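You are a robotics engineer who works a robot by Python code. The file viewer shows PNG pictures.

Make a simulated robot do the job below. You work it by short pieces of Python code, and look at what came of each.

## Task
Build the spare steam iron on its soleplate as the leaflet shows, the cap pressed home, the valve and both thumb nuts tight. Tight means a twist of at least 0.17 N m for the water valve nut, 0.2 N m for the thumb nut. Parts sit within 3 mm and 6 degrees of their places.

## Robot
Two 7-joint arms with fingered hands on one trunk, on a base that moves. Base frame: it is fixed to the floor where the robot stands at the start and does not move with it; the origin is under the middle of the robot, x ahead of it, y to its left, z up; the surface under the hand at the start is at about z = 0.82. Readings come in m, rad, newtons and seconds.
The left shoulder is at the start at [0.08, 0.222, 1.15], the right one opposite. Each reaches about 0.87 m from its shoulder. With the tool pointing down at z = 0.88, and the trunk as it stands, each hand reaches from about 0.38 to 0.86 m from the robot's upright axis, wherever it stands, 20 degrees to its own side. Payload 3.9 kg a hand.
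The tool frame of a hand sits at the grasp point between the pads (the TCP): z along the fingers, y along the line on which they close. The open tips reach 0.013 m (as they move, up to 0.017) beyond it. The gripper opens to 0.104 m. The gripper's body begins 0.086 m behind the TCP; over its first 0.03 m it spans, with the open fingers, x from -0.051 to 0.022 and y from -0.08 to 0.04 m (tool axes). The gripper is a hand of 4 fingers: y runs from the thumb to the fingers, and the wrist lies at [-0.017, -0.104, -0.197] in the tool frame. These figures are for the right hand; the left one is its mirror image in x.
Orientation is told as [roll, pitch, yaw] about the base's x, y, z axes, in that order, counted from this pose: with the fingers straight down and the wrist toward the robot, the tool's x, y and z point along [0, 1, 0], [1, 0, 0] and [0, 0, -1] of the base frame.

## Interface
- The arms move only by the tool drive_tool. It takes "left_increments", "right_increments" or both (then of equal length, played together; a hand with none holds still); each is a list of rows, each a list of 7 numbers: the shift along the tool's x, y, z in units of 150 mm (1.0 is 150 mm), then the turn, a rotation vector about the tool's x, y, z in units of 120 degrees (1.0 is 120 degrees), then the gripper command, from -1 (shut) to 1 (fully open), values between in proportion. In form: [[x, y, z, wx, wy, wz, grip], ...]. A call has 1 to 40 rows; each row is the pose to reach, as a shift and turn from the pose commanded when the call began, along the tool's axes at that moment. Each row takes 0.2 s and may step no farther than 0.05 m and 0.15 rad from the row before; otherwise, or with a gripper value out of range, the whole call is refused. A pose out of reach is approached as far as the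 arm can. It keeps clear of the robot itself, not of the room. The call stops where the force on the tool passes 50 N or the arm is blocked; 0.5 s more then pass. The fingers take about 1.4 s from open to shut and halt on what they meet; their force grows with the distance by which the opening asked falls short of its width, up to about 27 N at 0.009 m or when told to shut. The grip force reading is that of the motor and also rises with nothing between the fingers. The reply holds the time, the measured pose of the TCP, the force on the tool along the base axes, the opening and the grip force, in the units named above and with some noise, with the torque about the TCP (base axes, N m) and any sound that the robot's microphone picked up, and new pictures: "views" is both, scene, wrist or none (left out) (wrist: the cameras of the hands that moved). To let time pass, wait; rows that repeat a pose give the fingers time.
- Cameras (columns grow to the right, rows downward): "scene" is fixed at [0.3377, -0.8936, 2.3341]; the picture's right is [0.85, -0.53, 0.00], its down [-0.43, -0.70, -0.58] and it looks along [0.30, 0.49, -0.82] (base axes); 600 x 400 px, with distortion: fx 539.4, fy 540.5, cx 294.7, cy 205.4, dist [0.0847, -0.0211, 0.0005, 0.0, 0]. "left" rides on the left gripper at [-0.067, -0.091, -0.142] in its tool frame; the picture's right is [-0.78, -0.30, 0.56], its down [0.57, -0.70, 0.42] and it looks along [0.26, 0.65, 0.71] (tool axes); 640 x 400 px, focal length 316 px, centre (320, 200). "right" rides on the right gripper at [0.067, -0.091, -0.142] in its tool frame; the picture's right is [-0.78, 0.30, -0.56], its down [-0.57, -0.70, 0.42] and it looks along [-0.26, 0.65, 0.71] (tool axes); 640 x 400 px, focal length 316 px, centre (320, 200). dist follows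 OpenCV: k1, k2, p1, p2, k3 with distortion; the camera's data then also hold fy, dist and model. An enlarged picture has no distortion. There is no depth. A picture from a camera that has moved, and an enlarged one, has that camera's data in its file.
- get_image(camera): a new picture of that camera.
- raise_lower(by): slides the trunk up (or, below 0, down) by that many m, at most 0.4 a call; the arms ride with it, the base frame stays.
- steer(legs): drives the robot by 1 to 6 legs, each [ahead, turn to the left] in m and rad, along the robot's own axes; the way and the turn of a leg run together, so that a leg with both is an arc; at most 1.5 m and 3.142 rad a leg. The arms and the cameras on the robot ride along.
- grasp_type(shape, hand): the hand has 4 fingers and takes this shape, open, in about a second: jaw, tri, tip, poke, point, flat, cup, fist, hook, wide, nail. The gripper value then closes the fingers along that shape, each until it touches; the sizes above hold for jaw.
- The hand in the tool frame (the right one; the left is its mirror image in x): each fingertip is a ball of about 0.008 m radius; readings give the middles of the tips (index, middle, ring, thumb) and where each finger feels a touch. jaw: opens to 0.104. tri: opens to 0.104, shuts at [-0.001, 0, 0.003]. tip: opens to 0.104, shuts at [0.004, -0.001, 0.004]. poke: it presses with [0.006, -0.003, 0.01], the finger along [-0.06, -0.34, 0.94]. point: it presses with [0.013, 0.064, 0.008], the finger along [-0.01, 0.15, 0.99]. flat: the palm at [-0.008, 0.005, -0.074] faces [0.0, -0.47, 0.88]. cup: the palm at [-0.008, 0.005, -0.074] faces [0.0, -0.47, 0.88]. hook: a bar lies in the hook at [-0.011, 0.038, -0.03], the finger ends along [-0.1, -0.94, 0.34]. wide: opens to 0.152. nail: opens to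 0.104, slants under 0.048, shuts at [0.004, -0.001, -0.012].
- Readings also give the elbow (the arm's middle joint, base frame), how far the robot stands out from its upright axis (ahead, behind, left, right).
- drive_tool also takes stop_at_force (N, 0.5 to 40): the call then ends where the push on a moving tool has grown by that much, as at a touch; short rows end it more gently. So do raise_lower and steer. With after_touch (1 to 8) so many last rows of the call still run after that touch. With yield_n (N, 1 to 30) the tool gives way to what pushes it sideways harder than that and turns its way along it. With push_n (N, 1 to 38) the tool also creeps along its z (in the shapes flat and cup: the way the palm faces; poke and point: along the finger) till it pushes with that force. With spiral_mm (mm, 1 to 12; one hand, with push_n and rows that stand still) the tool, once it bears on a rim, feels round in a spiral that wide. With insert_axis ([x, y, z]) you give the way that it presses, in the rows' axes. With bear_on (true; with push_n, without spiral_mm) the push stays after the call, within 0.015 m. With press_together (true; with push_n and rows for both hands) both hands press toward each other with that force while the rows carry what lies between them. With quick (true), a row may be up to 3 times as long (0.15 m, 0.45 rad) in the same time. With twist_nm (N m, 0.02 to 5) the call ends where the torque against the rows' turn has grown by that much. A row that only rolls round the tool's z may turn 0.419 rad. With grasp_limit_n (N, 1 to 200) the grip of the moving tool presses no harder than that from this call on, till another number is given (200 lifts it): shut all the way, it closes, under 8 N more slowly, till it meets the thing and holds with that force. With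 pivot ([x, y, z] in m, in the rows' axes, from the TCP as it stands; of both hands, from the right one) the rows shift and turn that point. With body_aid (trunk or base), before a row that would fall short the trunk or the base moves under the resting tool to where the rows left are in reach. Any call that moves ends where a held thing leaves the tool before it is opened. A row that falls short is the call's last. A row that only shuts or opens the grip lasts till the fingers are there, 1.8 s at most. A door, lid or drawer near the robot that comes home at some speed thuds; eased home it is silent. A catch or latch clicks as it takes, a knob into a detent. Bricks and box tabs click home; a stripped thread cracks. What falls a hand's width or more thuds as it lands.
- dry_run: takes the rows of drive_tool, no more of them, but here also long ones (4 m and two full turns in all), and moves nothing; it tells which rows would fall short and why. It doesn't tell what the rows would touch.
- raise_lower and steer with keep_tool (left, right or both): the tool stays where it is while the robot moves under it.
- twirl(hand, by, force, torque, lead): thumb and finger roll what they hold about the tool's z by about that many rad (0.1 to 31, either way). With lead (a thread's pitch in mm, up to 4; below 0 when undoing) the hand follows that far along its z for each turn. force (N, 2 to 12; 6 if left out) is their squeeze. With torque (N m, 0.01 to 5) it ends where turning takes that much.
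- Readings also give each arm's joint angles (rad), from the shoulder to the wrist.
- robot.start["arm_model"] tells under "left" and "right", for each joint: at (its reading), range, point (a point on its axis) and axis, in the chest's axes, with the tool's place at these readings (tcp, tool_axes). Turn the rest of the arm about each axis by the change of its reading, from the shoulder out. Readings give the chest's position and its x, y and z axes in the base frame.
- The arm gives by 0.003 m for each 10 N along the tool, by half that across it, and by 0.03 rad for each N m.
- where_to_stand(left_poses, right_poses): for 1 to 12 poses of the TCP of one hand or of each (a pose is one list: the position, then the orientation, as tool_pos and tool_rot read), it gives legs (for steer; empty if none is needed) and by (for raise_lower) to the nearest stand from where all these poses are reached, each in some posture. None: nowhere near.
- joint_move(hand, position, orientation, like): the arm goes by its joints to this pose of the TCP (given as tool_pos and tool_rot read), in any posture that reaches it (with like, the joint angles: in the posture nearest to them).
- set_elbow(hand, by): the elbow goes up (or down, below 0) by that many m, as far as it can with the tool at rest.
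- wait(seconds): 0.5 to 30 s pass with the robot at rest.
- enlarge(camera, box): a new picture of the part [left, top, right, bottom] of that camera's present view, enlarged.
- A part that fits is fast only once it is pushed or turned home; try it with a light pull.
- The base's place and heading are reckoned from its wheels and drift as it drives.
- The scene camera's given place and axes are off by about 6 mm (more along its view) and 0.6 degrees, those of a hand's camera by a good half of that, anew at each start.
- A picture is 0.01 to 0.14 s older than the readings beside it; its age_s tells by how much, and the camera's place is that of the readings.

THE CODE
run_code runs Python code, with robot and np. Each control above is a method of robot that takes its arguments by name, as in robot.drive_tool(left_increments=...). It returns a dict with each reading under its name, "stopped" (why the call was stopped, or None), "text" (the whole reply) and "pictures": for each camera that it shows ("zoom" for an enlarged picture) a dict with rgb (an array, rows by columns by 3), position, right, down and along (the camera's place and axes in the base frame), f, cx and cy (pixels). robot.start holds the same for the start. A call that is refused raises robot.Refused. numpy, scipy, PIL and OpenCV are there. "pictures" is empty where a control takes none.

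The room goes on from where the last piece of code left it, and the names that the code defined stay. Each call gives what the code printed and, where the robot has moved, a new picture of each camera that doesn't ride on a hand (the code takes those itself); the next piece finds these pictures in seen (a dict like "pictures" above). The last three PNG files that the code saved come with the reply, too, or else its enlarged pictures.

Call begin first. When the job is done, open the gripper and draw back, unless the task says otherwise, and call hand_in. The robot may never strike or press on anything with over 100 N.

Request:
begin()

```text
The code runs in /workdir/runs/start0.
time: 0.0
left_tool_pos: [0.5072, 0.332, 1.1398]
left_tool_rot: [0.0, -0.001, 0.001]
left_ft_force: [-0.1, -0.1, -0.8]
left_torque: [-0.03, 0.02, -0.01]
left_grip_width: 0.1036
left_finger_force: 0.1
left_shape: jaw
left_fingertips: [[-0.012, 0.0592, 0.0029], [0.0108, 0.0599, 0.0041], [0.0352, 0.0603, 0.0005], [0.0005, -0.0599, 0.0018]]
left_joint angles: [0.489, 1.297, 0.157, 2.194, 1.288, -1.738, 0.684]
left_elbow: [0.1789, 0.4913, 1.1068]
right_tool_pos: [0.5549, -0.0774, 1.1511]
right_tool_rot: [-0.002, 0.001, -0.001]
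right_ft_force: [0.2, 0.0, 0.2]
right_torque: [0.0, 0.01, 0.03]
right_grip_width: 0.1036
right_finger_force: 0.0
right_shape: jaw
right_fingertips: [[0.0119, 0.0596, 0.0033], [-0.0111, 0.0605, 0.0038], [-0.0349, 0.0591, 0.0002], [-0.0004, -0.0602, 0.0008]]
right_joint angles: [1.41, 0.958, -0.675, 1.712, -1.99, 1.752, -2.253]
right_elbow: [0.3319, -0.3749, 1.1982]
trunk travel left (down, up): [-0.6, 0.34]
robot x, y, heading: [-0.0004, -0.0052, -0.0]
stands out: [0.632, 0.239, 0.571, 0.456]
chest position: [0.0015, -0.0005, 1.1463]
chest axes: [[1.0, 0.0, -0.0002], [0.0, 1.0, -0.0001], [0.0002, 0.0001, 1.0]]
at 0 s; pictures: scene
```

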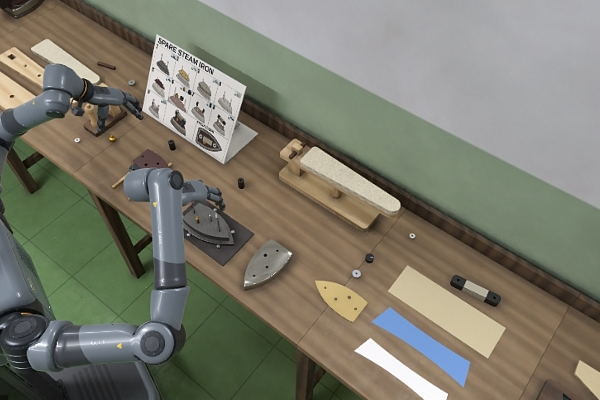

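```python
from PIL import Image
import cv2
def save(p,name):
    Image.fromarray(np.asarray(p['rgb']).astype('uint8')).save(name)
r=robot.enlarge(camera='scene',box=[135,30,255,170])
print(r.keys()); 
for k,p in r['pictures'].items(): print(k,{a:(b if a!='rgb' else np.shape(b)) for a,b in p.items()}); save(p,'a.png')
r=robot.get_image(camera='left'); save(r['pictures']['left'],'b.png')
r=robot.get_image(camera='right'); save(r['pictures']['right'],'c.png')
print(r['text'])
print(robot.start.keys()); print(robot.start['arm_model'])
```

```text
dict_keys(['stopped', 'text', '2.86 times; it has an f, cx and cy of its own', 'pictures'])
zoom {'position': array([ 0.3377, -0.8936,  2.3341]), 'right': array([ 0.8503, -0.5263,  0.    ]), 'down': array([-0.4306, -0.6956, -0.5751]), 'along': array([ 0.3027,  0.489 , -0.8181]), 'f': 1541.5, 'cx': 582.7, 'cy': 495.9, 'age_s': 0.062, 'rgb': (396, 600, 3)}
taken
dict_keys(['stopped', 'text', 'time', 'left_tool_pos', 'left_tool_rot', 'left_ft_force', 'left_torque', 'left_grip_width', 'left_finger_force', 'left_shape', 'left_fingertips', 'left_joint angles', 'left_elbow', 'right_tool_pos', 'right_tool_rot', 'right_ft_force', 'right_torque', 'right_grip_width', 'right_finger_force', 'right_shape', 'right_fingertips', 'right_joint angles', 'right_elbow', 'trunk travel left (down, up)', 'robot x, y, heading', 'stands out', 'chest position', 'chest axes', 'pictures', 'arm_model'])
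{'left': {'at': [0.48939, 1.29713, 0.15638, 2.19301, 1.28788, -1.73765, 0.68469], 'range': [[-1.15192, 2.96706], [-0.40143, 2.56563], [-2.56563, 2.56563], [0.03491, 2.51327], [-2.86234, 2.86234], [-2.00713, 2.00713], [-3.00197, 3.00197]], 'point': [[0.0698, 0.1534, 0.0001], [0.0794, 0.2222, 0.0024], [0.1016, 0.3041, -0.0157], [0.1774, 0.4925, -0.0408], [0.2532, 0.4458, 0.0288], [0.4024, 0.3488, 0.1895], [0.4355, 0.3488, 0.1456]], 'axis': [[0.0001, -0.9553, -0.2956], [0.8826, -0.1389, 0.4492], [-0.2551, -0.944, 0.2092], [0.5277, -0.3172, -0.788], [-0.5097, 0.6239, -0.5925], [-0.5052, -0.7744, -0.3809], [-0.6021, 0.0001, 0.7984]], 'slides': [False, False, False, False, False, False, False], 'tcp': [0.5069, 0.332, -0.007], 'tool_axes': [[0.0004, 1.0, 0.0001], [1.0, -0.0004, 0.0004], [0.0004, 0.0001, -1.0]]}, 'right': {'at': [1.41075, 0.95819, -0.67597, 1.7113, -1.98968, 1.75161, -2.25409], 'range': [[-1.15192, 2.96706], [-0.40143, 2.56563], [-2.56563, 2.56563], [0.03491, 2.51327], [-2.86234, 2.86234], [-2.00713, 2.00713], [-3.00197, 3.00197]], 'point': [[0.0698, -0.1536, 0.0001], [0.0901, -0.218, 0.0166], [0.1578, -0.272, 0.0218], [0.3309, -0.3775, 0.0499], [0.3983, -0.3098, 0.1103], [0.45, -0.0941, 0.2016], [0.4831, -0.0941, 0.1576]], 'axis': [[-0.0001, -0.9554, 0.2954], [-0.1592, -0.2917, -0.9432], [0.781, -0.6217, 0.0604], [-0.3715, -0.3846, 0.845], [0.3877, 0.7627, 0.5176], [-0.6196, 0.6314, -0.4663], [0.6017, 0.0005, -0.7988]], 'slides': [False, False, False, False, False, False, False], 'tcp': [0.5544, -0.0772, 0.005], 'tool_axes': [[-0.0002, 1.0, 0.0004], [1.0, 0.0002, -0.0002], [-0.0002, 0.0004, -1.0]]}}
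at 0 s; pictures: a.png, b.png, c.png
```

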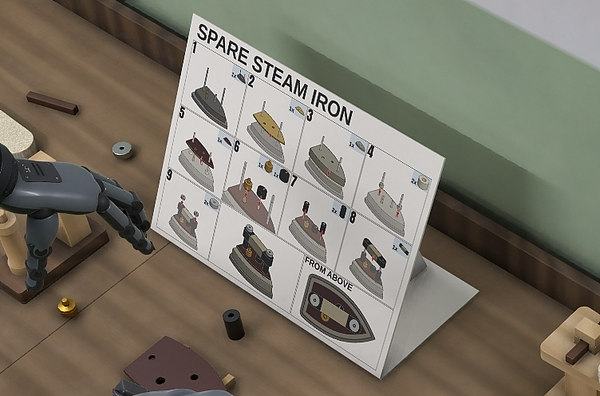

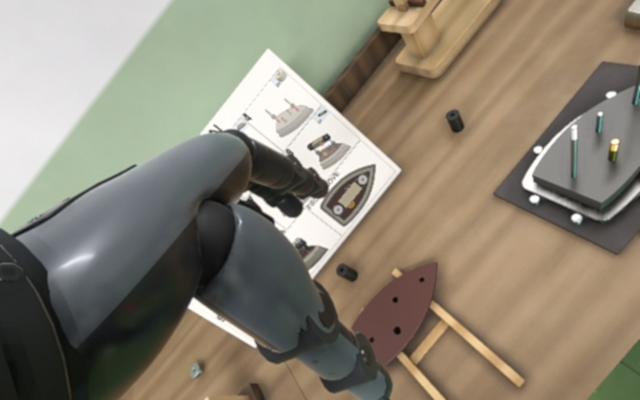

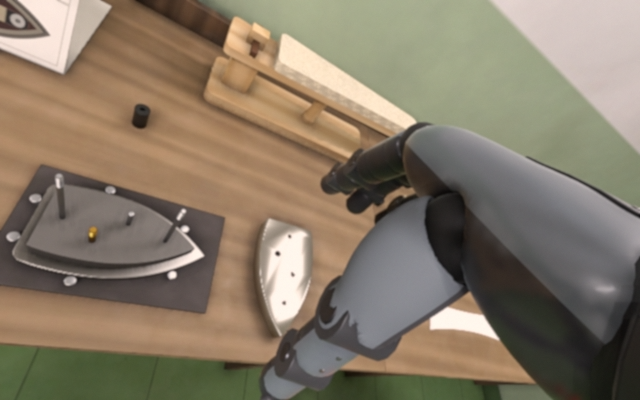

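```python
def zoom(cam,box,name=None):
    r=robot.enlarge(camera=cam,box=box); p=r['pictures']['zoom']
    if name: save(p,name)
    return p
p=zoom('scene',[145,40,215,100],'a.png'); print(p['rgb'].shape,p['f'])
p=zoom('scene',[180,65,250,130],'b.png')
p=zoom('scene',[140,85,230,165],'c.png')
```

```text
(396, 600, 3) 3601.1
at 0 s; pictures: a.png, b.png, c.png
```

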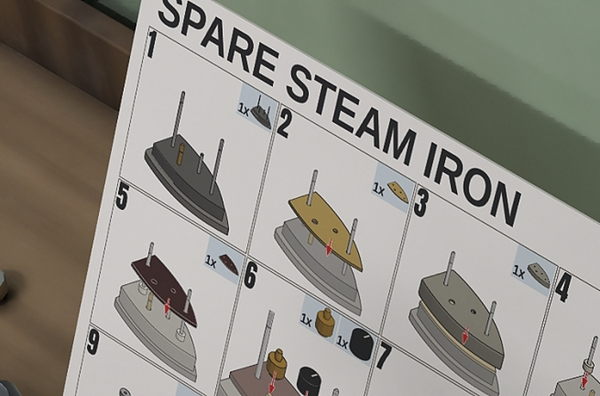

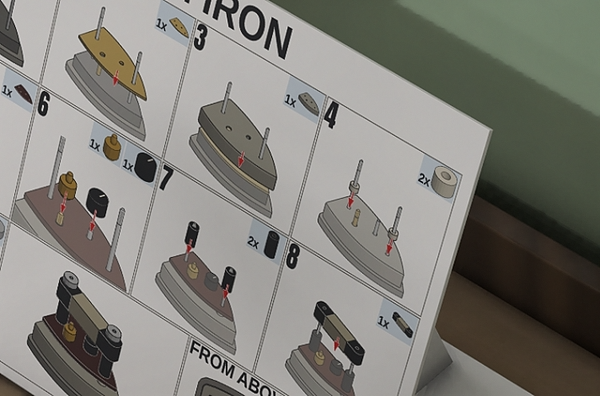

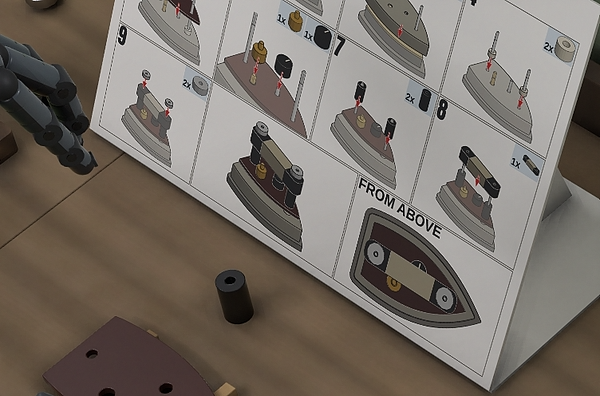

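```python
p=zoom('scene',[40,50,190,190],'a.png')
p=zoom('scene',[170,170,320,300],'b.png')
p=zoom('scene',[300,210,520,340],'c.png')
```

```text
at 0 s; pictures: a.png, b.png, c.png
```

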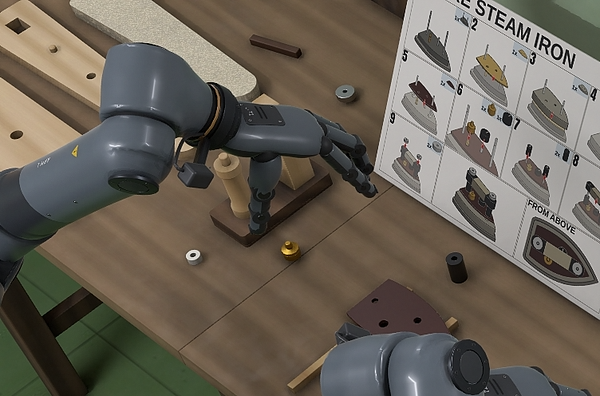

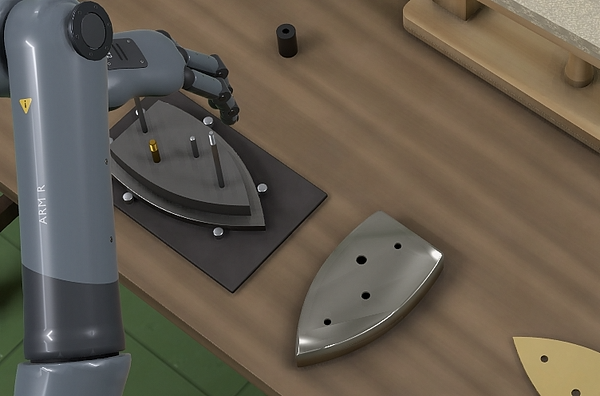

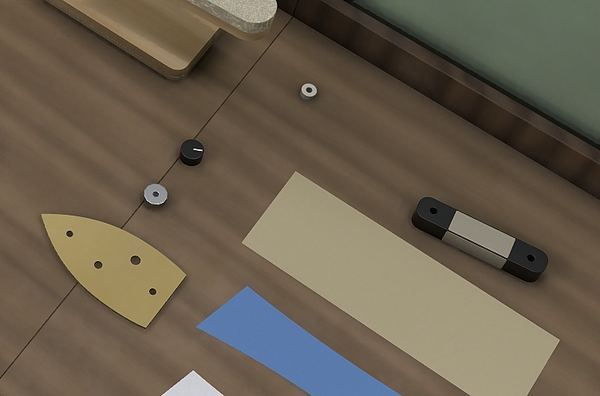

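```python
from scipy.spatial.transform import Rotation as Rot
R0=np.array([[0,1,0],[1,0,0],[0,0,-1.]]).T
def rpy2R(rpy): return Rot.from_euler('xyz',rpy).as_matrix()@R0
def R2rpy(R): return Rot.from_matrix(R@R0.T).as_euler('xyz')
def ray(p,u,v):
    if 'dist' in p and p['dist'] is not None:
        K=np.array([[p['f'],0,p['cx']],[0,p.get('fy',p['f']),p['cy']],[0,0,1]])
        x,y=cv2.undistortPoints(np.array([[[u,v]]],float),K,np.array(p['dist'],float))[0,0]
    else:
        x=(u-p['cx'])/p['f']; y=(v-p['cy'])/p['f']
    d=np.array(p['along'])+x*np.array(p['right'])+y*np.array(p['down'])
    return np.array(p['position'],float),d/np.linalg.norm(d)
def onz(p,u,v,z):
    o,d=ray(p,u,v); return o+d*(z-o[2])/d[2]
def proj(p,X):
    X=np.asarray(X,float)-p['position']
    z=X@p['along']; return np.stack([p['cx']+p['f']*(X@p['right'])/z,p['cy']+p['f']*(X@p['down'])/z],-1)
S0=robot.start['pictures']['scene']; print({a:b for a,b in S0.items() if a!='rgb'})
np.set_printoptions(precision=4,suppress=True,linewidth=160)
for n,(u,v) in dict(sole=(212,228),gasket=(342,300),cover=(268,264),spL=(77,140),spR=(412,235),skirt=(150,162),valve=(112,138),cap=(369,258),postL=(171,147),postR=(241,185),handle=(475,291),nutR=(356,273),nutL=(131,82),leafBL=(142,111),leafBR=(223,163),edge1=(90,190),edge2=(298,346),edge3=(0,125),back=(420,228)).items():
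    print(n,onz(S0,u,v,0.825))
print(zoom('scene',[0,0,300,200],'a.png')['f'])
print(zoom('scene',[300,200,600,400],'b.png')['f'])
```

```text
{'position': array([ 0.3377, -0.8936,  2.3341]), 'right': array([ 0.8503, -0.5263,  0.    ]), 'down': array([-0.4306, -0.6956, -0.5751]), 'along': array([ 0.3027,  0.489 , -0.8181]), 'f': 539.4, 'cx': 294.7, 'cy': 205.4, 'fy': 540.5, 'dist': array([ 0.0847, -0.0211,  0.0005,  0.    ,  0.    ]), 'model': 'radial', 'age_s': 0.062}
sole [0.6149 0.075  0.825 ]
gasket [ 0.8338 -0.365   0.825 ]
cover [ 0.7046 -0.1399  0.825 ]
spL [0.3692 0.6803 0.825 ]
spR [ 1.1609 -0.2947  0.825 ]
skirt [0.5535 0.4448 0.825 ]
valve [0.4807 0.6241 0.825 ]
cap [ 0.99   -0.2907  0.825 ]
postL [0.647 0.471 0.825]
postR [0.7818 0.1819 0.825 ]
handle [ 1.1958 -0.5511  0.825 ]
nutR [ 0.9234 -0.3126  0.825 ]
nutL [0.6551 0.8694 0.825 ]
leafBL [0.6289 0.6967 0.825 ]
leafBR [0.7742 0.3036 0.825 ]
edge1 [0.3299 0.4353 0.825 ]
edge2 [ 0.6445 -0.4161  0.825 ]
edge3 [0.156  0.8961 0.825 ]
back [ 1.2005 -0.2871  0.825 ]
1081.2
1081.2
at 0 s; pictures: a.png, b.png
```

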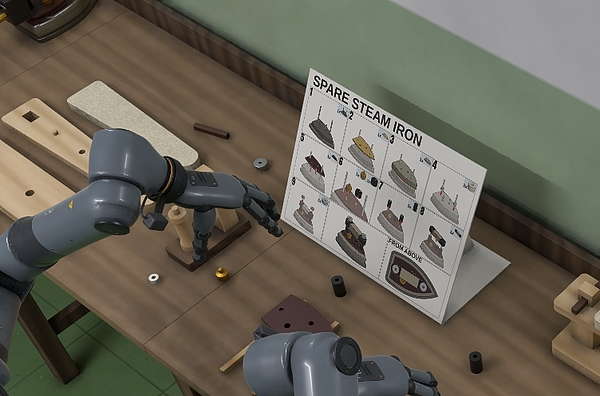

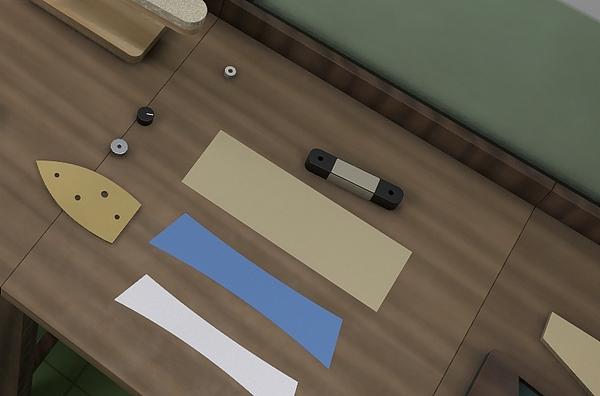

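```python
ST=dict(robot.start)
GR={'left':1.0,'right':1.0}
def upd(r):
    for k,v in r.items():
        if k not in('pictures',): ST[k]=v
    return r
def pose(h): return np.array(ST[h+'_tool_pos'],float), rpy2R(ST[h+'_tool_rot'])
def g_of(w,mx=0.104): return float(np.clip(2*w/mx-1,-1,1))
def show(h=None,r=None):
    for hh in ([h] if h else ['left','right']):
        print(hh,'t',ST['time'],'pos',np.array(ST[hh+'_tool_pos']),'rot',np.array(ST[hh+'_tool_rot']),'F',ST[hh+'_ft_force'],'T',ST[hh+'_torque'],'w',ST[hh+'_grip_width'],'gf',ST[hh+'_finger_force'],'| stopped:',ST['stopped'])
def rows_to(h,pos,R,grip,step=0.04,astep=0.13,base=None,nmin=1):
    p0,Rc=base if base is not None else pose(h)
    d=Rc.T@(np.array(pos,float)-p0); w=Rot.from_matrix(Rc.T@R).as_rotvec()
    n=max(nmin,int(np.ceil(np.linalg.norm(d)/step)),int(np.ceil(np.linalg.norm(w)/astep)))
    return [list(d*(i/n)/0.15)+list(w*(i/n)/np.radians(120))+[grip] for i in range(1,n+1)]
def drive(h,rows,**kw):
    r=robot.drive_tool(**{h+'_increments':[[float(x) for x in row] for row in rows]},**kw); GR[h]=rows[-1][6]
    return upd(r)
def goto(h,pos=None,R=None,grip=None,step=0.04,astep=0.13,hold=0,**kw):
    p0,Rc=pose(h)
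    if pos is None: pos=p0
    if R is None: R=Rc
    R=np.array(R,float)
    if R.shape==(3,): R=rpy2R(R)
    if grip is None: grip=GR[h]
    while True:
        rows=rows_to(h,pos,R,grip,step,astep)
        if len(rows)+hold<=40:
            r=drive(h,rows+[rows[-1]]*hold,**kw); break
        r=drive(h,rows[:36],**kw)
        if r['stopped']: break
    if r['stopped']: print('STOPPED:',r['stopped'])
    return r
def dry(h,pos,R):
    R=np.array(R,float)
    if R.shape==(3,): R=rpy2R(R)
    rows=rows_to(h,pos,R,GR[h],0.06,0.2)
    return robot.dry_run(**{h+'_increments':[[float(x) for x in row] for row in rows]})['text']
def pic(cam,name=None):
    p=robot.get_image(camera=cam)['pictures'][cam]
    if name: save(p,name)
    return p
print(dry('left',[0.50,0.42,1.14],[0,0,0.7]))
r=goto('left',[0.50,0.42,1.14],[0,0,0.7]); print(r['text'])
p=pic('left','a.png'); print({a:b for a,b in p.items() if a!='rgb'})
```

```text
every row is in reach
left fingertips at the last pose, as now bent (base frame): [[0.553, 0.449, 1.137], [0.539, 0.467, 1.136], [0.524, 0.485, 1.14], [0.454, 0.382, 1.139]]
time: 1.7
left_tool_pos: [0.5002, 0.4204, 1.1386]
left_tool_rot: [-0.001, 0.002, 0.703]
left_ft_force: [0.1, 1.0, 0.1]
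left_torque: [-0.03, 0.03, -0.03]
left_grip_width: 0.1036
left_finger_force: 0.1
left_shape: jaw
left_fingertips: [[-0.012, 0.0592, 0.0029], [0.0108, 0.0599, 0.0041], [0.0352, 0.0603, 0.0005], [0.0005, -0.0599, 0.0018]]
left_joint angles: [0.318, 1.6, 0.136, 2.142, 1.21, -1.751, 1.243]
left_elbow: [0.1264, 0.5088, 1.178]
right_tool_pos: [0.5551, -0.0773, 1.1507]
right_tool_rot: [-0.002, 0.003, -0.001]
right_ft_force: [-0.8, 0.9, 0.0]
right_torque: [0.0, -0.01, -0.01]
right_grip_width: 0.1036
right_finger_force: 0.1
right_shape: jaw
right_fingertips: [[0.0119, 0.0596, 0.0033], [-0.0111, 0.0605, 0.0038], [-0.0351, 0.0602, -0.0005], [-0.0004, -0.0602, 0.0008]]
right_joint angles: [1.4, 0.958, -0.677, 1.719, -1.995, 1.745, -2.25]
right_elbow: [0.3306, -0.381, 1.1968]
left joints allow a turn about the tool's z of: [2.443, -0.524]
trunk travel left (down, up): [-0.6, 0.34]
robot x, y, heading: [-0.0004, -0.0052, -0.0]
stands out: [0.632, 0.239, 0.575, 0.456]
chest position: [0.0001, 0.0017, 1.1513]
chest axes: [[1.0, 0.0, -0.0002], [0.0, 1.0, -0.0001], [0.0002, 0.0001, 1.0]]
{'position': array([0.4729, 0.3092, 1.2801]), 'right': array([ 0.2741, -0.7852, -0.5552]), 'down': array([-0.9052, -0.0159, -0.4245]), 'along': array([ 0.3245,  0.619 , -0.7152]), 'f': 315.5, 'cx': 320.0, 'cy': 200.0, 'age_s': 0.046}
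at 2 s; pictures: scene, a.png
```

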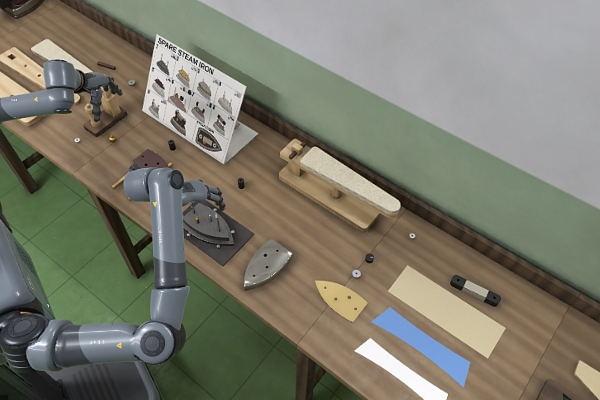

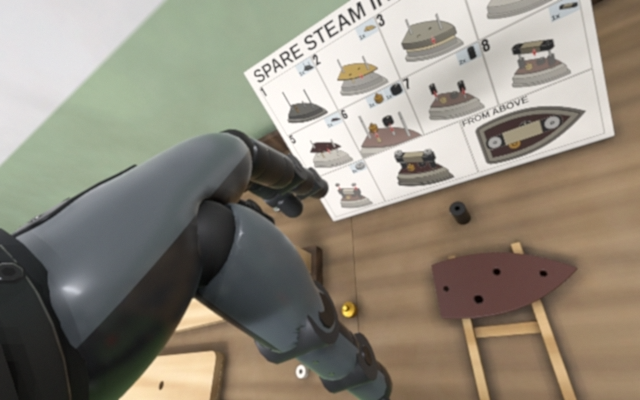

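```python
zoom('left',[455,85,605,180],'a.png'); zoom('left',[340,70,500,200],'b.png'); zoom('left',[400,225,600,400],'c.png')
```

```text
at 2 s; pictures: a.png, b.png, c.png
```

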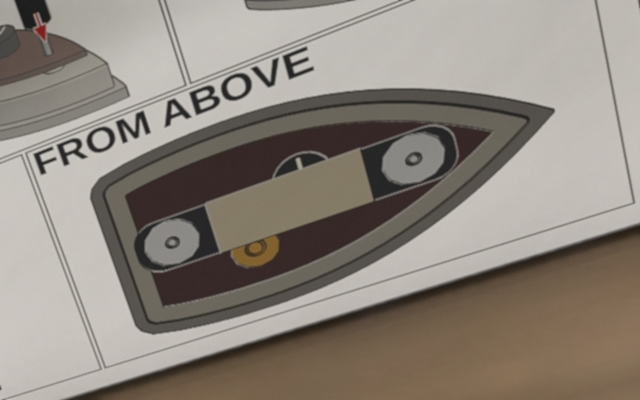

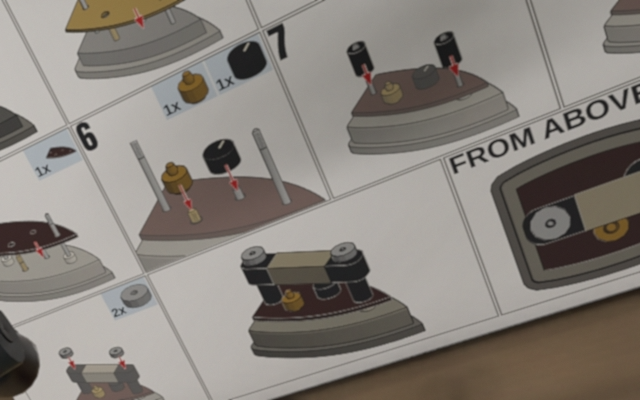

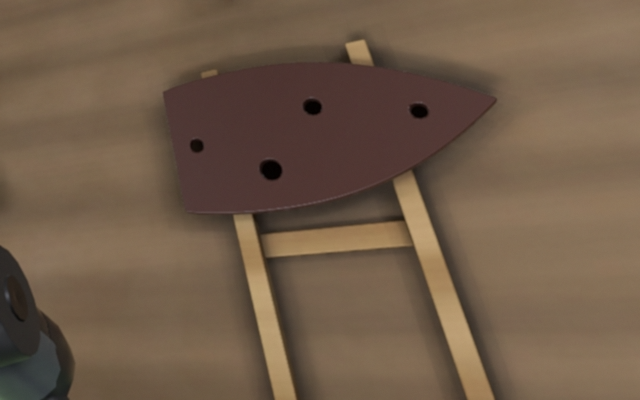

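```python
R=Rot.from_rotvec(np.array([0.349,-0.937,0])*0.3).as_matrix()@rpy2R([0,0,0.7])
print(dry('left',[0.52,0.45,1.16],R))
r=goto('left',[0.52,0.45,1.16],R); show('left')
p=pic('left','a.png')
```

```text
every row is in reach
left fingertips at the last pose, as now bent (base frame): [[0.571, 0.478, 1.177], [0.558, 0.496, 1.174], [0.542, 0.514, 1.175], [0.477, 0.412, 1.144]]
left t 2.8 pos [0.5203 0.4501 1.1608] rot [-0.108 -0.283  0.708] F [0.1, 0.3, -0.9] T [0.01, -0.01, 0.0] w 0.1036 gf 0.1 | stopped: None
at 3 s; pictures: scene, a.png
```

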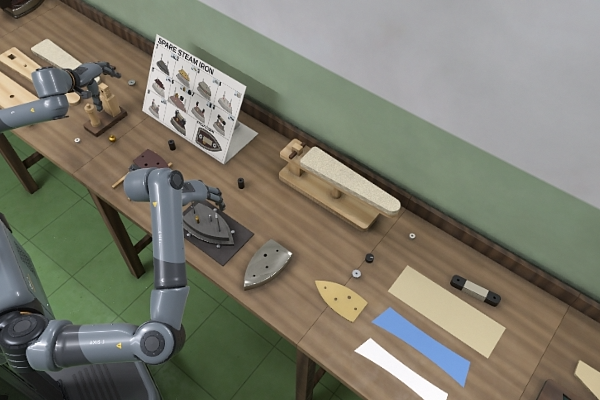

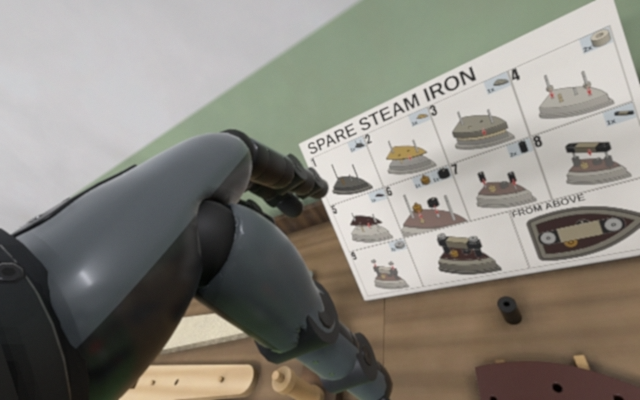

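```python
zoom('left',[310,90,450,200],'a.png'); zoom('left',[440,20,640,150],'b.png'); zoom('left',[330,160,520,300],'c.png')
```

```text
at 3 s; pictures: a.png, b.png, c.png
```

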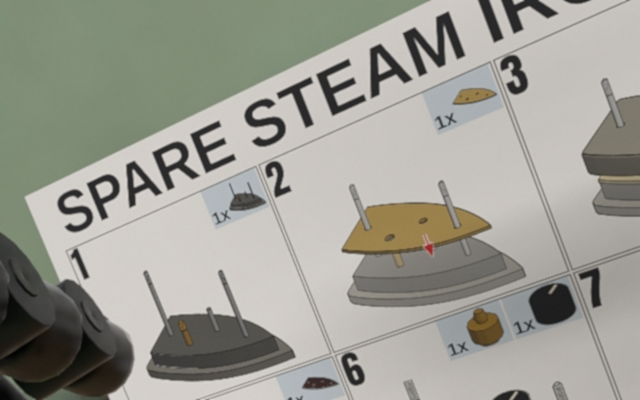

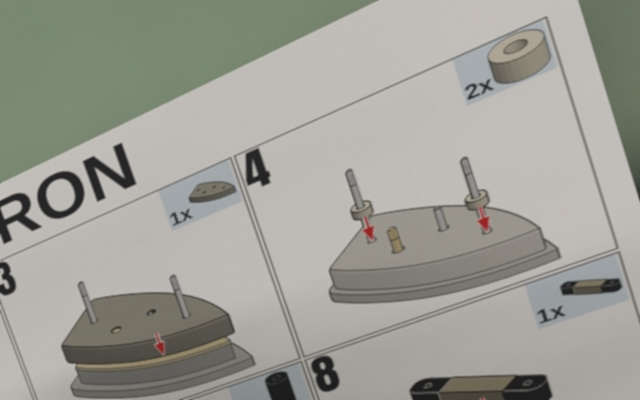

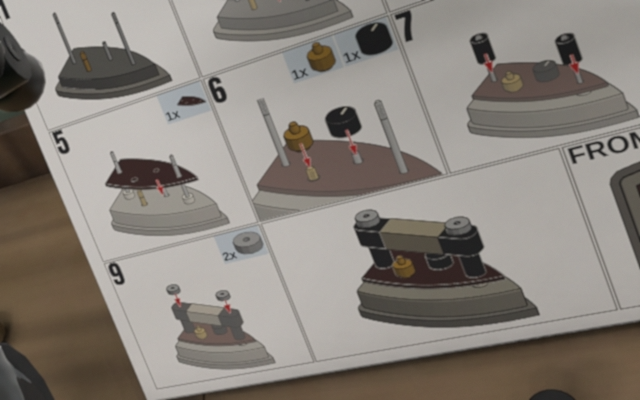

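```python
r=goto('left',[0.45,0.42,1.14],[0,0,0.5]); show('left')
zoom('right',[0,150,230,320],'a.png'); zoom('right',[210,205,360,345],'b.png'); zoom('scene',[0,250,225,400],'c.png')
```

```text
left t 3.8 pos [0.4503 0.4201 1.1424] rot [0.004 0.    0.503] F [-0.2, 0.1, -0.3] T [0.01, -0.01, 0.0] w 0.1036 gf 0.0 | stopped: None
at 4 s; pictures: scene, a.png, b.png, c.png
```

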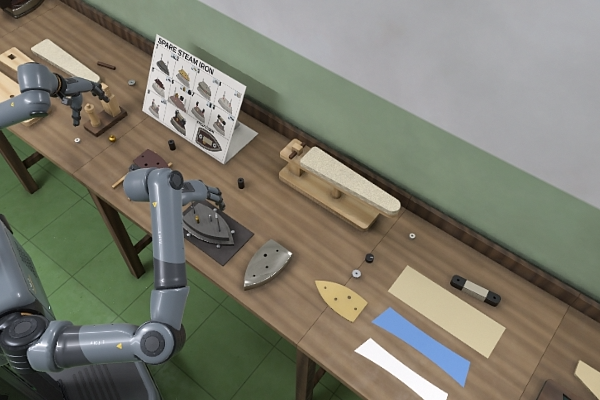

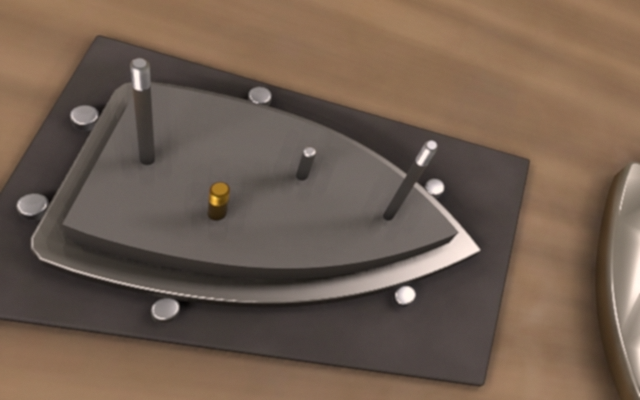

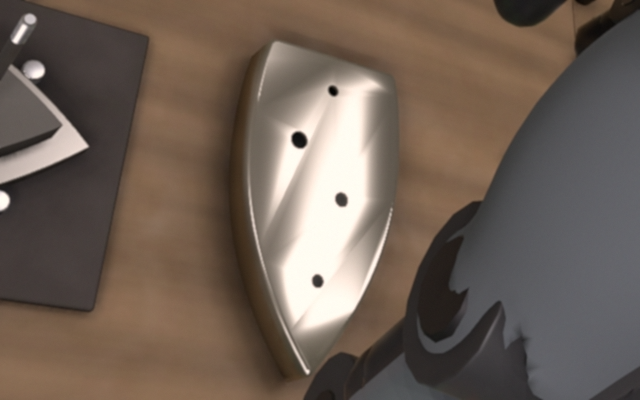

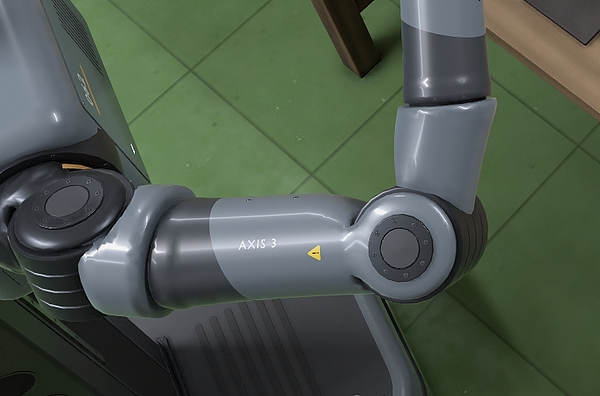

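```python
for i in range(4):
    r=robot.get_image(camera='right'); p=r['pictures']['right']; print(list(r.keys()),p['position'].tolist(),p['along'].tolist(),p['f'])
for i in range(4):
    r=upd(robot.wait(seconds=0.5)); print(r['right_tool_pos'],r['right_tool_rot'],r['right_ft_force'],r['robot x, y, heading'],r['chest position'])
p=zoom('right',[210,205,360,345]); print({a:b for a,b in p.items() if a!='rgb'})
for uv in [(333,91),(299,140),(342,200),(317,281)]: print(onz(p,*uv,0.84))
```

```text
['stopped', 'text', 'taken', 'pictures'] [0.4655, -0.0109, 1.2965] [0.6476, -0.2652, -0.7143] 315.5
['stopped', 'text', 'taken', 'pictures'] [0.4655, -0.0109, 1.2965] [0.6476, -0.2652, -0.7143] 315.5
['stopped', 'text', 'taken', 'pictures'] [0.4655, -0.0109, 1.2965] [0.6476, -0.2652, -0.7143] 315.5
['stopped', 'text', 'taken', 'pictures'] [0.4655, -0.0109, 1.2965] [0.6476, -0.2652, -0.7143] 315.5
[0.5543, -0.0779, 1.1528] [-0.002, 0.001, -0.001] [-0.3, 0.7, -0.2] [-0.0004, -0.0052, -0.0] [-0.0001, -0.0002, 1.1463]
[0.5543, -0.0779, 1.1528] [-0.002, 0.001, -0.001] [0.2, 0.8, 0.1] [-0.0004, -0.0052, -0.0] [-0.0001, -0.0002, 1.1463]
[0.5544, -0.0779, 1.1528] [-0.002, 0.001, -0.001] [0.5, 0.1, -0.6] [-0.0004, -0.0052, -0.0] [-0.0, -0.0002, 1.1463]
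[0.5544, -0.0779, 1.1528] [-0.002, 0.001, -0.001] [-0.3, 0.2, -0.7] [-0.0004, -0.0052, -0.0] [-0.0, -0.0002, 1.1463]
{'position': array([ 0.4654, -0.0093,  1.2943]), 'right': array([ 0.2971, -0.7754,  0.5572]), 'down': array([-0.7002, -0.5737, -0.425 ]), 'along': array([ 0.6492, -0.2639, -0.7134]), 'f': 901.3, 'cx': 420.0, 'cy': -14.3, 'age_s': 0.04}
[ 0.765  -0.1517  0.84  ]
[ 0.7237 -0.1454  0.84  ]
[ 0.7061 -0.1848  0.84  ]
[ 0.6567 -0.1894  0.84  ]
at 6 s; pictures: scene, 040_zoom.png
```

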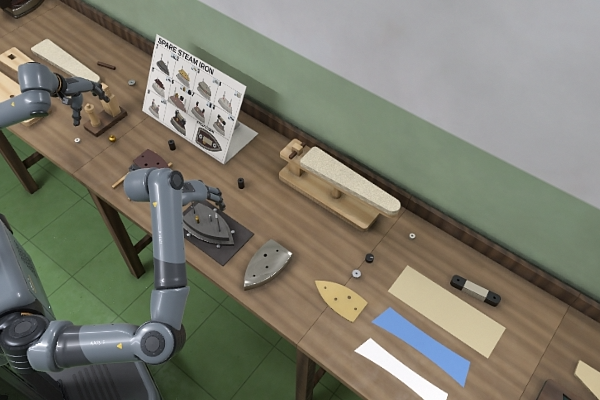

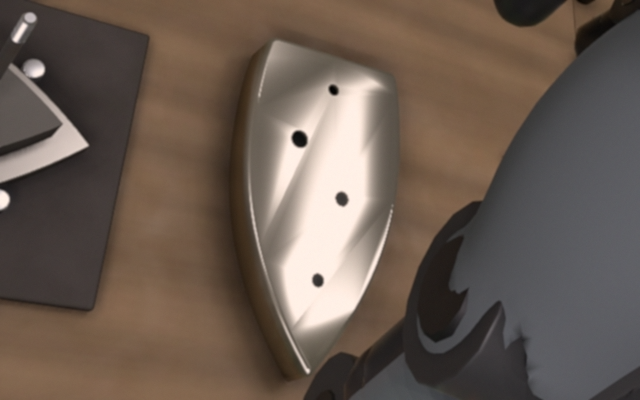

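```python
def settle(t=0.5): return upd(robot.wait(seconds=t))
def camT(p): return np.array(p['position'],float), np.stack([p['right'],p['down'],p['along']],1).astype(float)
MOUNT={}
settle()
for h in ['left','right']:
    p=pic(h); c,Rc=camT(p); t,R=pose(h); MOUNT[h]=(R.T@(c-t),R.T@Rc); print(h,MOUNT[h])
def campred(h,t=None,R=None):
    if t is None: t,R=pose(h)
    Rc=R@MOUNT[h][1]
    return dict(position=t+R@MOUNT[h][0],right=Rc[:,0],down=Rc[:,1],along=Rc[:,2],f=315.5,cx=320.,cy=200.)
def zoom_at(h,X,w=106,name=None):
    u,v=proj(campred(h),X); hh=w*400/640
    l=float(np.clip(u-w/2,0,640-w)); t=float(np.clip(v-hh/2,0,400-hh))
    p=zoom(h,[int(round(l)),int(round(t)),int(round(l+w)),int(round(t+hh))],name); p['hand']=h; p['tcp']=pose(h)
    return p
def darkblob(p,uv,rad,search=40):
    g=cv2.GaussianBlur(np.asarray(p['rgb']).astype(np.float32).mean(2),(0,0),1.0)
    H,W=g.shape; u,v=uv
    if not(5<u<W-5 and 5<v<H-5): return None
    resp=cv2.GaussianBlur(np.log(g+10),(0,0),rad*0.6)-cv2.GaussianBlur(np.log(g+10),(0,0),rad*1.6)
    yy,xx=np.mgrid[:H,:W]
    m=(xx-u)**2+(yy-v)**2<search**2
    i=np.argmin(np.where(m,resp,9)); v0,u0=divmod(i,W)
    rr=np.hypot(xx-u0,yy-v0)
    bg=np.percentile(g[(rr>rad*1.6)&(rr<rad*2.0)],25); fg=np.median(g[rr<rad*0.4])
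    mask=((g<(bg+fg)/2)&(rr<rad*2)).astype(np.uint8)
    n,lab=cv2.connectedComponents(mask); 
    if lab[v0,u0]==0: return None
    mk=(lab==lab[v0,u0]).astype(np.uint8)
    cs,_=cv2.findContours(mk,cv2.RETR_EXTERNAL,cv2.CHAIN_APPROX_NONE); c=cs[0][:,0,:]
    if len(c)<12: return None
    e=cv2.fitEllipse(c.astype(np.float32))
    return dict(uv=np.array(e[0]),ax=np.array(e[1])+1,ang=e[2],fill=mk.sum()/(np.pi*(e[1][0]+1)*(e[1][1]+1)/4),bg=bg,fg=fg)
def crop(p,uv,s=50,mark=True):
    im=cv2.getRectSubPix(np.ascontiguousarray(p['rgb']).astype(np.uint8),(2*s+1,2*s+1),(float(uv[0]),float(uv[1])))
    if mark: im[s,s-3:s+4]=[255,0,0]; im[s-3:s+4,s]=[255,0,0]
    return im
def sheet(ims,nc,name):
    h=max(i.shape[0] for i in ims); w=max(i.shape[1] for i in ims); nr=-(-len(ims)//nc)
    S=np.zeros((nr*h,nc*w,3),np.uint8)
    for k,i in enumerate(ims): S[k//nc*h:k//nc*h+i.shape[0],k%nc*w:k%nc*w+i.shape[1]]=i
    Image.fromarray(S).save(name)
COV=np.array([[0.765,-0.1517,0.84],[0.7237,-0.1454,0.84],[0.7061,-0.1848,0.84],[0.6567,-0.1894,0.84]])
cen=COV.mean(0)
def view_pose(h,X,rpy,uv,dist):
    R=rpy2R(rpy); Rc=R@MOUNT[h][1]
    d=Rc@np.array([(uv[0]-320)/315.5,(uv[1]-200)/315.5,1]); d/=np.linalg.norm(d)
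    return np.array(X)-d*dist-R@MOUNT[h][0],R
VP=[]
for rpy,uv,dist in [([0,0,0],(200,270),0.42),([0,0,0.6],(220,250),0.40),([0,0,1.2],(200,260),0.40),([0,0.3,0.8],(220,200),0.38),([0,0,-0.5],(160,280),0.38),([0.3,0,0.3],(200,300),0.36),([-0.3,0,0.3],(130,250),0.36),([0,-0.3,0.3],(150,330),0.4),([0,0,0.3],(230,130),0.48)]:
    t,R=view_pose('right',cen,rpy,uv,dist); VP.append((t,R)); print(t,rpy,dry('right',t,R)[:150].split('\n')[0])
```

```text
left (array([-0.0678, -0.0924, -0.1413]), array([[-0.7758,  0.5729,  0.2643],
       [-0.2966, -0.7008,  0.6486],
       [ 0.5569,  0.4249,  0.7137]]))
right (array([ 0.0682, -0.0892, -0.1415]), array([[-0.7762, -0.5735, -0.2618],
       [ 0.2973, -0.6991,  0.6502],
       [-0.5559,  0.4268,  0.7133]]))
[ 0.6553 -0.2     1.0903] [0, 0, 0] every row is in reach
[ 0.6638 -0.2353  1.0593] [0, 0, 0.6] right hand would fall short: row 3, 4 (row 3: joint 7 at its end (1 is at the shoulder); short by 0.014 m and 0.035 rad; another posture of the arm re
[ 0.7289 -0.238   1.0687] [0, 0, 1.2] right hand would fall short: row 3, 4, 5, 6, 7 (row 3: joint 7 at its end (1 is at the shoulder); short by 0.006 m and 0.035 rad; another posture of t
[ 0.7202 -0.2499  1.0457] [0, 0.3, 0.8] right hand would fall short: row 3, 4, 5 (row 3: joint 7 at its end (1 is at the shoulder); short by 0.025 m and 0.087 rad; another posture of the arm
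[ 0.6672 -0.2155  1.0632] [0, 0, -0.5] every row is in reach
[ 0.7241 -0.2467  1.0255] [0.3, 0, 0.3] right hand would fall short: row 4, 5 (row 4: joint 7 at its end (1 is at the shoulder); short by 0.004 m and 0.0 rad; another posture of the arm reac
[ 0.7047 -0.212   1.061 ] [-0.3, 0, 0.3] every row is in reach
[ 0.6745 -0.2234  1.0873] [0, -0.3, 0.3] every row is in reach
[ 0.5191 -0.3402  1.0493] [0, 0, 0.3] right hand would fall short: row 5 (row 5: joint 7 at its end (1 is at the shoulder); short by 0.033 m and 0.035 rad; another posture of the arm reach
at 6 s; pictures: scene
```

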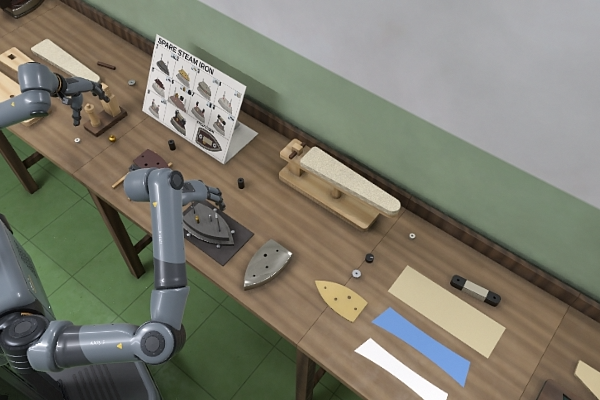

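```python
from scipy.optimize import least_squares
AM=robot.start['arm_model']
def fk(h,q,allpts=False):
    m=AM[h]; R=np.eye(3); t=np.zeros(3); pts=[]
    for i in range(7):
        a=np.array(m['axis'][i]); a=a/np.linalg.norm(a); p=np.array(m['point'][i])
        pts.append(R@p+t)
        Ri=Rot.from_rotvec(a*(q[i]-m['at'][i])).as_matrix(); ti=p-Ri@p
        t=R@ti+t; R=R@Ri
    tcp=R@np.array(m['tcp'])+t; Rt=R@np.array(m['tool_axes']).T
    return (tcp,Rt,np.array(pts)) if allpts else (tcp,Rt)
def chest(): return np.array(ST['chest position']),np.array(ST['chest axes']).T
def ik(h,pos,R,q0,ch=None,w=0.02):
    c,Rc=ch if ch is not None else chest(); pos=Rc.T@(np.array(pos)-c); R=Rc.T@R
    rg=np.array(AM[h]['range']); mid=rg.mean(1); hw=(rg[:,1]-rg[:,0])/2
    def f(q):
        t,Rt=fk(h,q); return np.r_[(t-pos)*10,Rot.from_matrix(R.T@Rt).as_rotvec()*2,w*((q-mid)/hw)**3]
    s=least_squares(f,np.clip(q0,rg[:,0]+1e-3,rg[:,1]-1e-3),bounds=(rg[:,0],rg[:,1]),max_nfev=60)
    e=f(s.x); return s.x,np.linalg.norm(e[:3])/10,np.linalg.norm(e[3:6])/2
for h in ['left','right']:
    t,R=fk(h,ST[h+'_joint angles']); c,Rc=chest(); print(Rc@t+c,R2rpy(Rc@R),ST[h+'_tool_pos'],ST[h+'_joint angles'])
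rng=np.random.default_rng(0)
def ikall(h,pos,R,n=16,ch=None):
    rg=np.array(AM[h]['range']); out=[]
    for i in range(n):
        q,e1,e2=ik(h,pos,R,rng.uniform(rg[:,0]*0.7,rg[:,1]*0.7),ch)
        if e1<0.002 and e2<0.01 and not any(np.abs(q-o).max()<0.3 for o in out): out.append(q)
    return out
for yaw in [-0.8,0,0.8,1.6]:
    print('yaw',yaw)
    for q in ikall('right',[0.62,-0.1,0.95],rpy2R([0,0,yaw])): print('  ',q,fk('right',q,True)[2][3]+chest()[0])
print(dry('right',*VP[2]))
```

```text
[0.4506 0.4212 1.1407] [0.0043 0.0026 0.5045] [0.4519, 0.422, 1.141] [0.028, 1.449, 0.56, 2.258, 1.243, -1.813, 1.002]
[ 0.5546 -0.0775  1.1513] [ 0.0005  0.0018 -0.0009] [0.5544, -0.0779, 1.1528] [1.41, 0.956, -0.674, 1.709, -1.991, 1.754, -2.255]
yaw -0.8
   [ 0.7355 -0.0868 -0.3228  1.5085 -0.4494 -1.9662  1.1056] [ 0.2819 -0.1615  0.9475]
   [ 1.8495  0.7802 -1.794   1.4361 -1.7768  1.4077 -1.3011] [ 0.3509 -0.2986  1.2682]
   [ 1.7419  0.8354 -1.7435  1.8177  1.2221 -1.5069  2.1737] [ 0.3508 -0.3213  1.2436]
   [ 1.4401  0.8144 -1.4053  1.7978  1.006  -1.7241  2.0696] [ 0.3548 -0.3384  1.1695]
   [ 0.7013 -0.1815  0.0173  1.7206  2.4433  1.9334 -2.4737] [ 0.2714 -0.1467  0.9427]
yaw 0
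   [ 0.8215  0.7006 -0.731   1.9106  0.5703 -1.5668  1.0014] [ 0.3006 -0.362   1.0177]
   [ 0.6442  0.264  -0.4134  1.8281  0.1777 -1.7222  0.6304] [ 0.2773 -0.2641  0.9389]
   [ 1.1601  1.0012 -1.1568  1.9658  0.8328 -1.3123  1.2755] [ 0.3122 -0.4029  1.1267]
yaw 0.8
   [ 1.108   1.073  -1.0259  1.8616  1.3415 -0.9734  0.2279] [ 0.2962 -0.4211  1.1289]
   [ 2.2682 -0.3655  2.561   1.4679 -1.2471 -1.2075 -1.5009] [ 0.2838 -0.0157  1.2572]
   [ 0.8008  0.7046 -0.3898  1.4726 -2.0027  1.3421  2.8551] [ 0.2978 -0.3701  1.0221]
   [ 1.7811  1.1155 -1.979   1.524  -0.8845  0.5343  2.7284] [ 0.3057 -0.3892  1.2592]
   [ 1.1427  1.0478 -1.0255  1.4737 -1.5419  0.9613  2.9385] [ 0.3036 -0.4138  1.133 ]
   [ 0.6859  0.4543 -0.3201  1.7923  0.8382 -1.5532 -0.0644] [ 0.2867 -0.316   0.966 ]
yaw 1.6
   [ 1.3801  0.9199 -1.4166  1.0991 -0.8225  1.1915  1.8069] [ 0.3388 -0.3689  1.1634]
   [ 1.1649  0.8642 -0.8861  1.4441  1.8685 -1.3272 -0.8711] [ 0.332  -0.3736  1.1179]
   [ 2.0353 -0.2463  2.4577  1.4432  1.7719  1.6763  0.8022] [ 0.3283 -0.0585  1.2254]
   [ 2.1238  0.5799 -2.5394  1.1583 -2.7945 -1.0321 -1.6744] [ 0.3407 -0.2373  1.317 ]
right hand would fall short: row 3, 4, 5, 6, 7 (row 3: joint 7 at its end (1 is at the shoulder); short by 0.006 m and 0.035 rad; another posture of the arm reaches the last pose; with body_aid the robot looks for a place from which the rows are in reach)
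right fingertips at the last pose, as now bent (base frame): [[0.74, -0.177, 1.065], [0.761, -0.185, 1.064], [0.784, -0.193, 1.068], [0.708, -0.293, 1.067]]
at 6 s; pictures: scene
```

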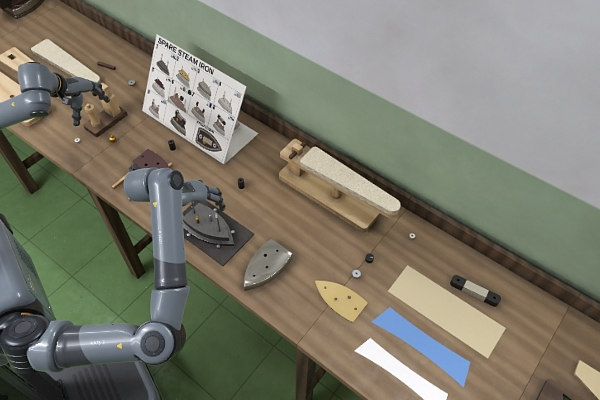

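```python
tgt=[0.60,-0.22,1.15]
q,e1,e2=ik('right',tgt,rpy2R([0,0,0.3]),[1.16,1.0,-1.16,1.97,0.83,-1.31,1.28]); print(q,e1,e2)
r=upd(robot.joint_move(hand='right',position=tgt,orientation=[0,0,0.3],like=[float(x) for x in q])); print(r['text'])
for t,R in VP: print(dry('right',t,R)[:150].split('\n')[0])
```

```text
[ 1.5379  1.4773 -1.0981  1.9436  1.5928 -1.2164  0.5902] 1.0114050744343643e-05 3.4093726068400106e-05
time: 11.0
left_tool_pos: [0.451, 0.4213, 1.1407]
left_tool_rot: [0.004, 0.002, 0.505]
left_ft_force: [0.3, -1.1, 0.0]
left_torque: [0.01, -0.01, -0.02]
left_grip_width: 0.1036
left_finger_force: 0.0
left_shape: jaw
left_fingertips: [[-0.012, 0.0592, 0.0029], [0.0108, 0.0599, 0.0041], [0.0352, 0.0603, 0.0005], [0.0005, -0.0599, 0.0018]]
left_joint angles: [0.028, 1.445, 0.56, 2.262, 1.239, -1.813, 1.004]
left_elbow: [0.0997, 0.5125, 1.129]
right_tool_pos: [0.599, -0.2193, 1.1492]
right_tool_rot: [0.007, -0.003, 0.303]
right_ft_force: [0.3, 0.4, 0.8]
right_torque: [0.01, -0.04, -0.02]
right_grip_width: 0.1037
right_finger_force: 0.1
right_shape: jaw
right_fingertips: [[0.0119, 0.0596, 0.0033], [-0.0111, 0.0605, 0.0038], [-0.0351, 0.0602, -0.0005], [-0.0004, -0.0602, 0.0008]]
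right_joint angles: [1.525, 1.48, -1.087, 1.948, 1.592, -1.211, 0.59]
right_elbow: [0.2265, -0.4615, 1.2474]
trunk travel left (down, up): [-0.599, 0.341]
robot x, y, heading: [-0.0004, -0.0052, -0.0]
stands out: [0.68, 0.239, 0.583, 0.532]
chest position: [-0.001, -0.0008, 1.1463]
chest axes: [[1.0, 0.0, -0.0001], [0.0, 1.0, 0.0001], [0.0001, -0.0001, 1.0]]
every row is in reach
every row is in reach
every row is in reach
every row is in reach
every row is in reach
every row is in reach
every row is in reach
every row is in reach
every row is in reach
at 11 s; pictures: scene
```

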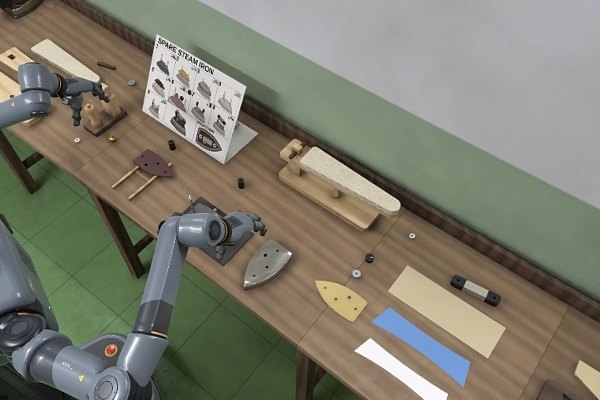

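```python
CAL={'right':[], 'left':[]}
ims=[]
for k,(t,R) in enumerate(VP):
    goto('right',t,R); settle(1.0)
    p=zoom_at('right',cen,w=160); d=np.linalg.norm(cen-p['position'])
    CAL['right'].append(p); im=np.array(p['rgb']).astype(np.uint8).copy()
    for X in COV:
        u,v=proj(p,X); cv2.circle(im,(int(u),int(v)),3,(255,0,0),-1)
    ims.append(cv2.resize(im,(480,300)))
sheet(ims,3,'a.png')
```

```text
at 34 s; pictures: scene, a.png
```

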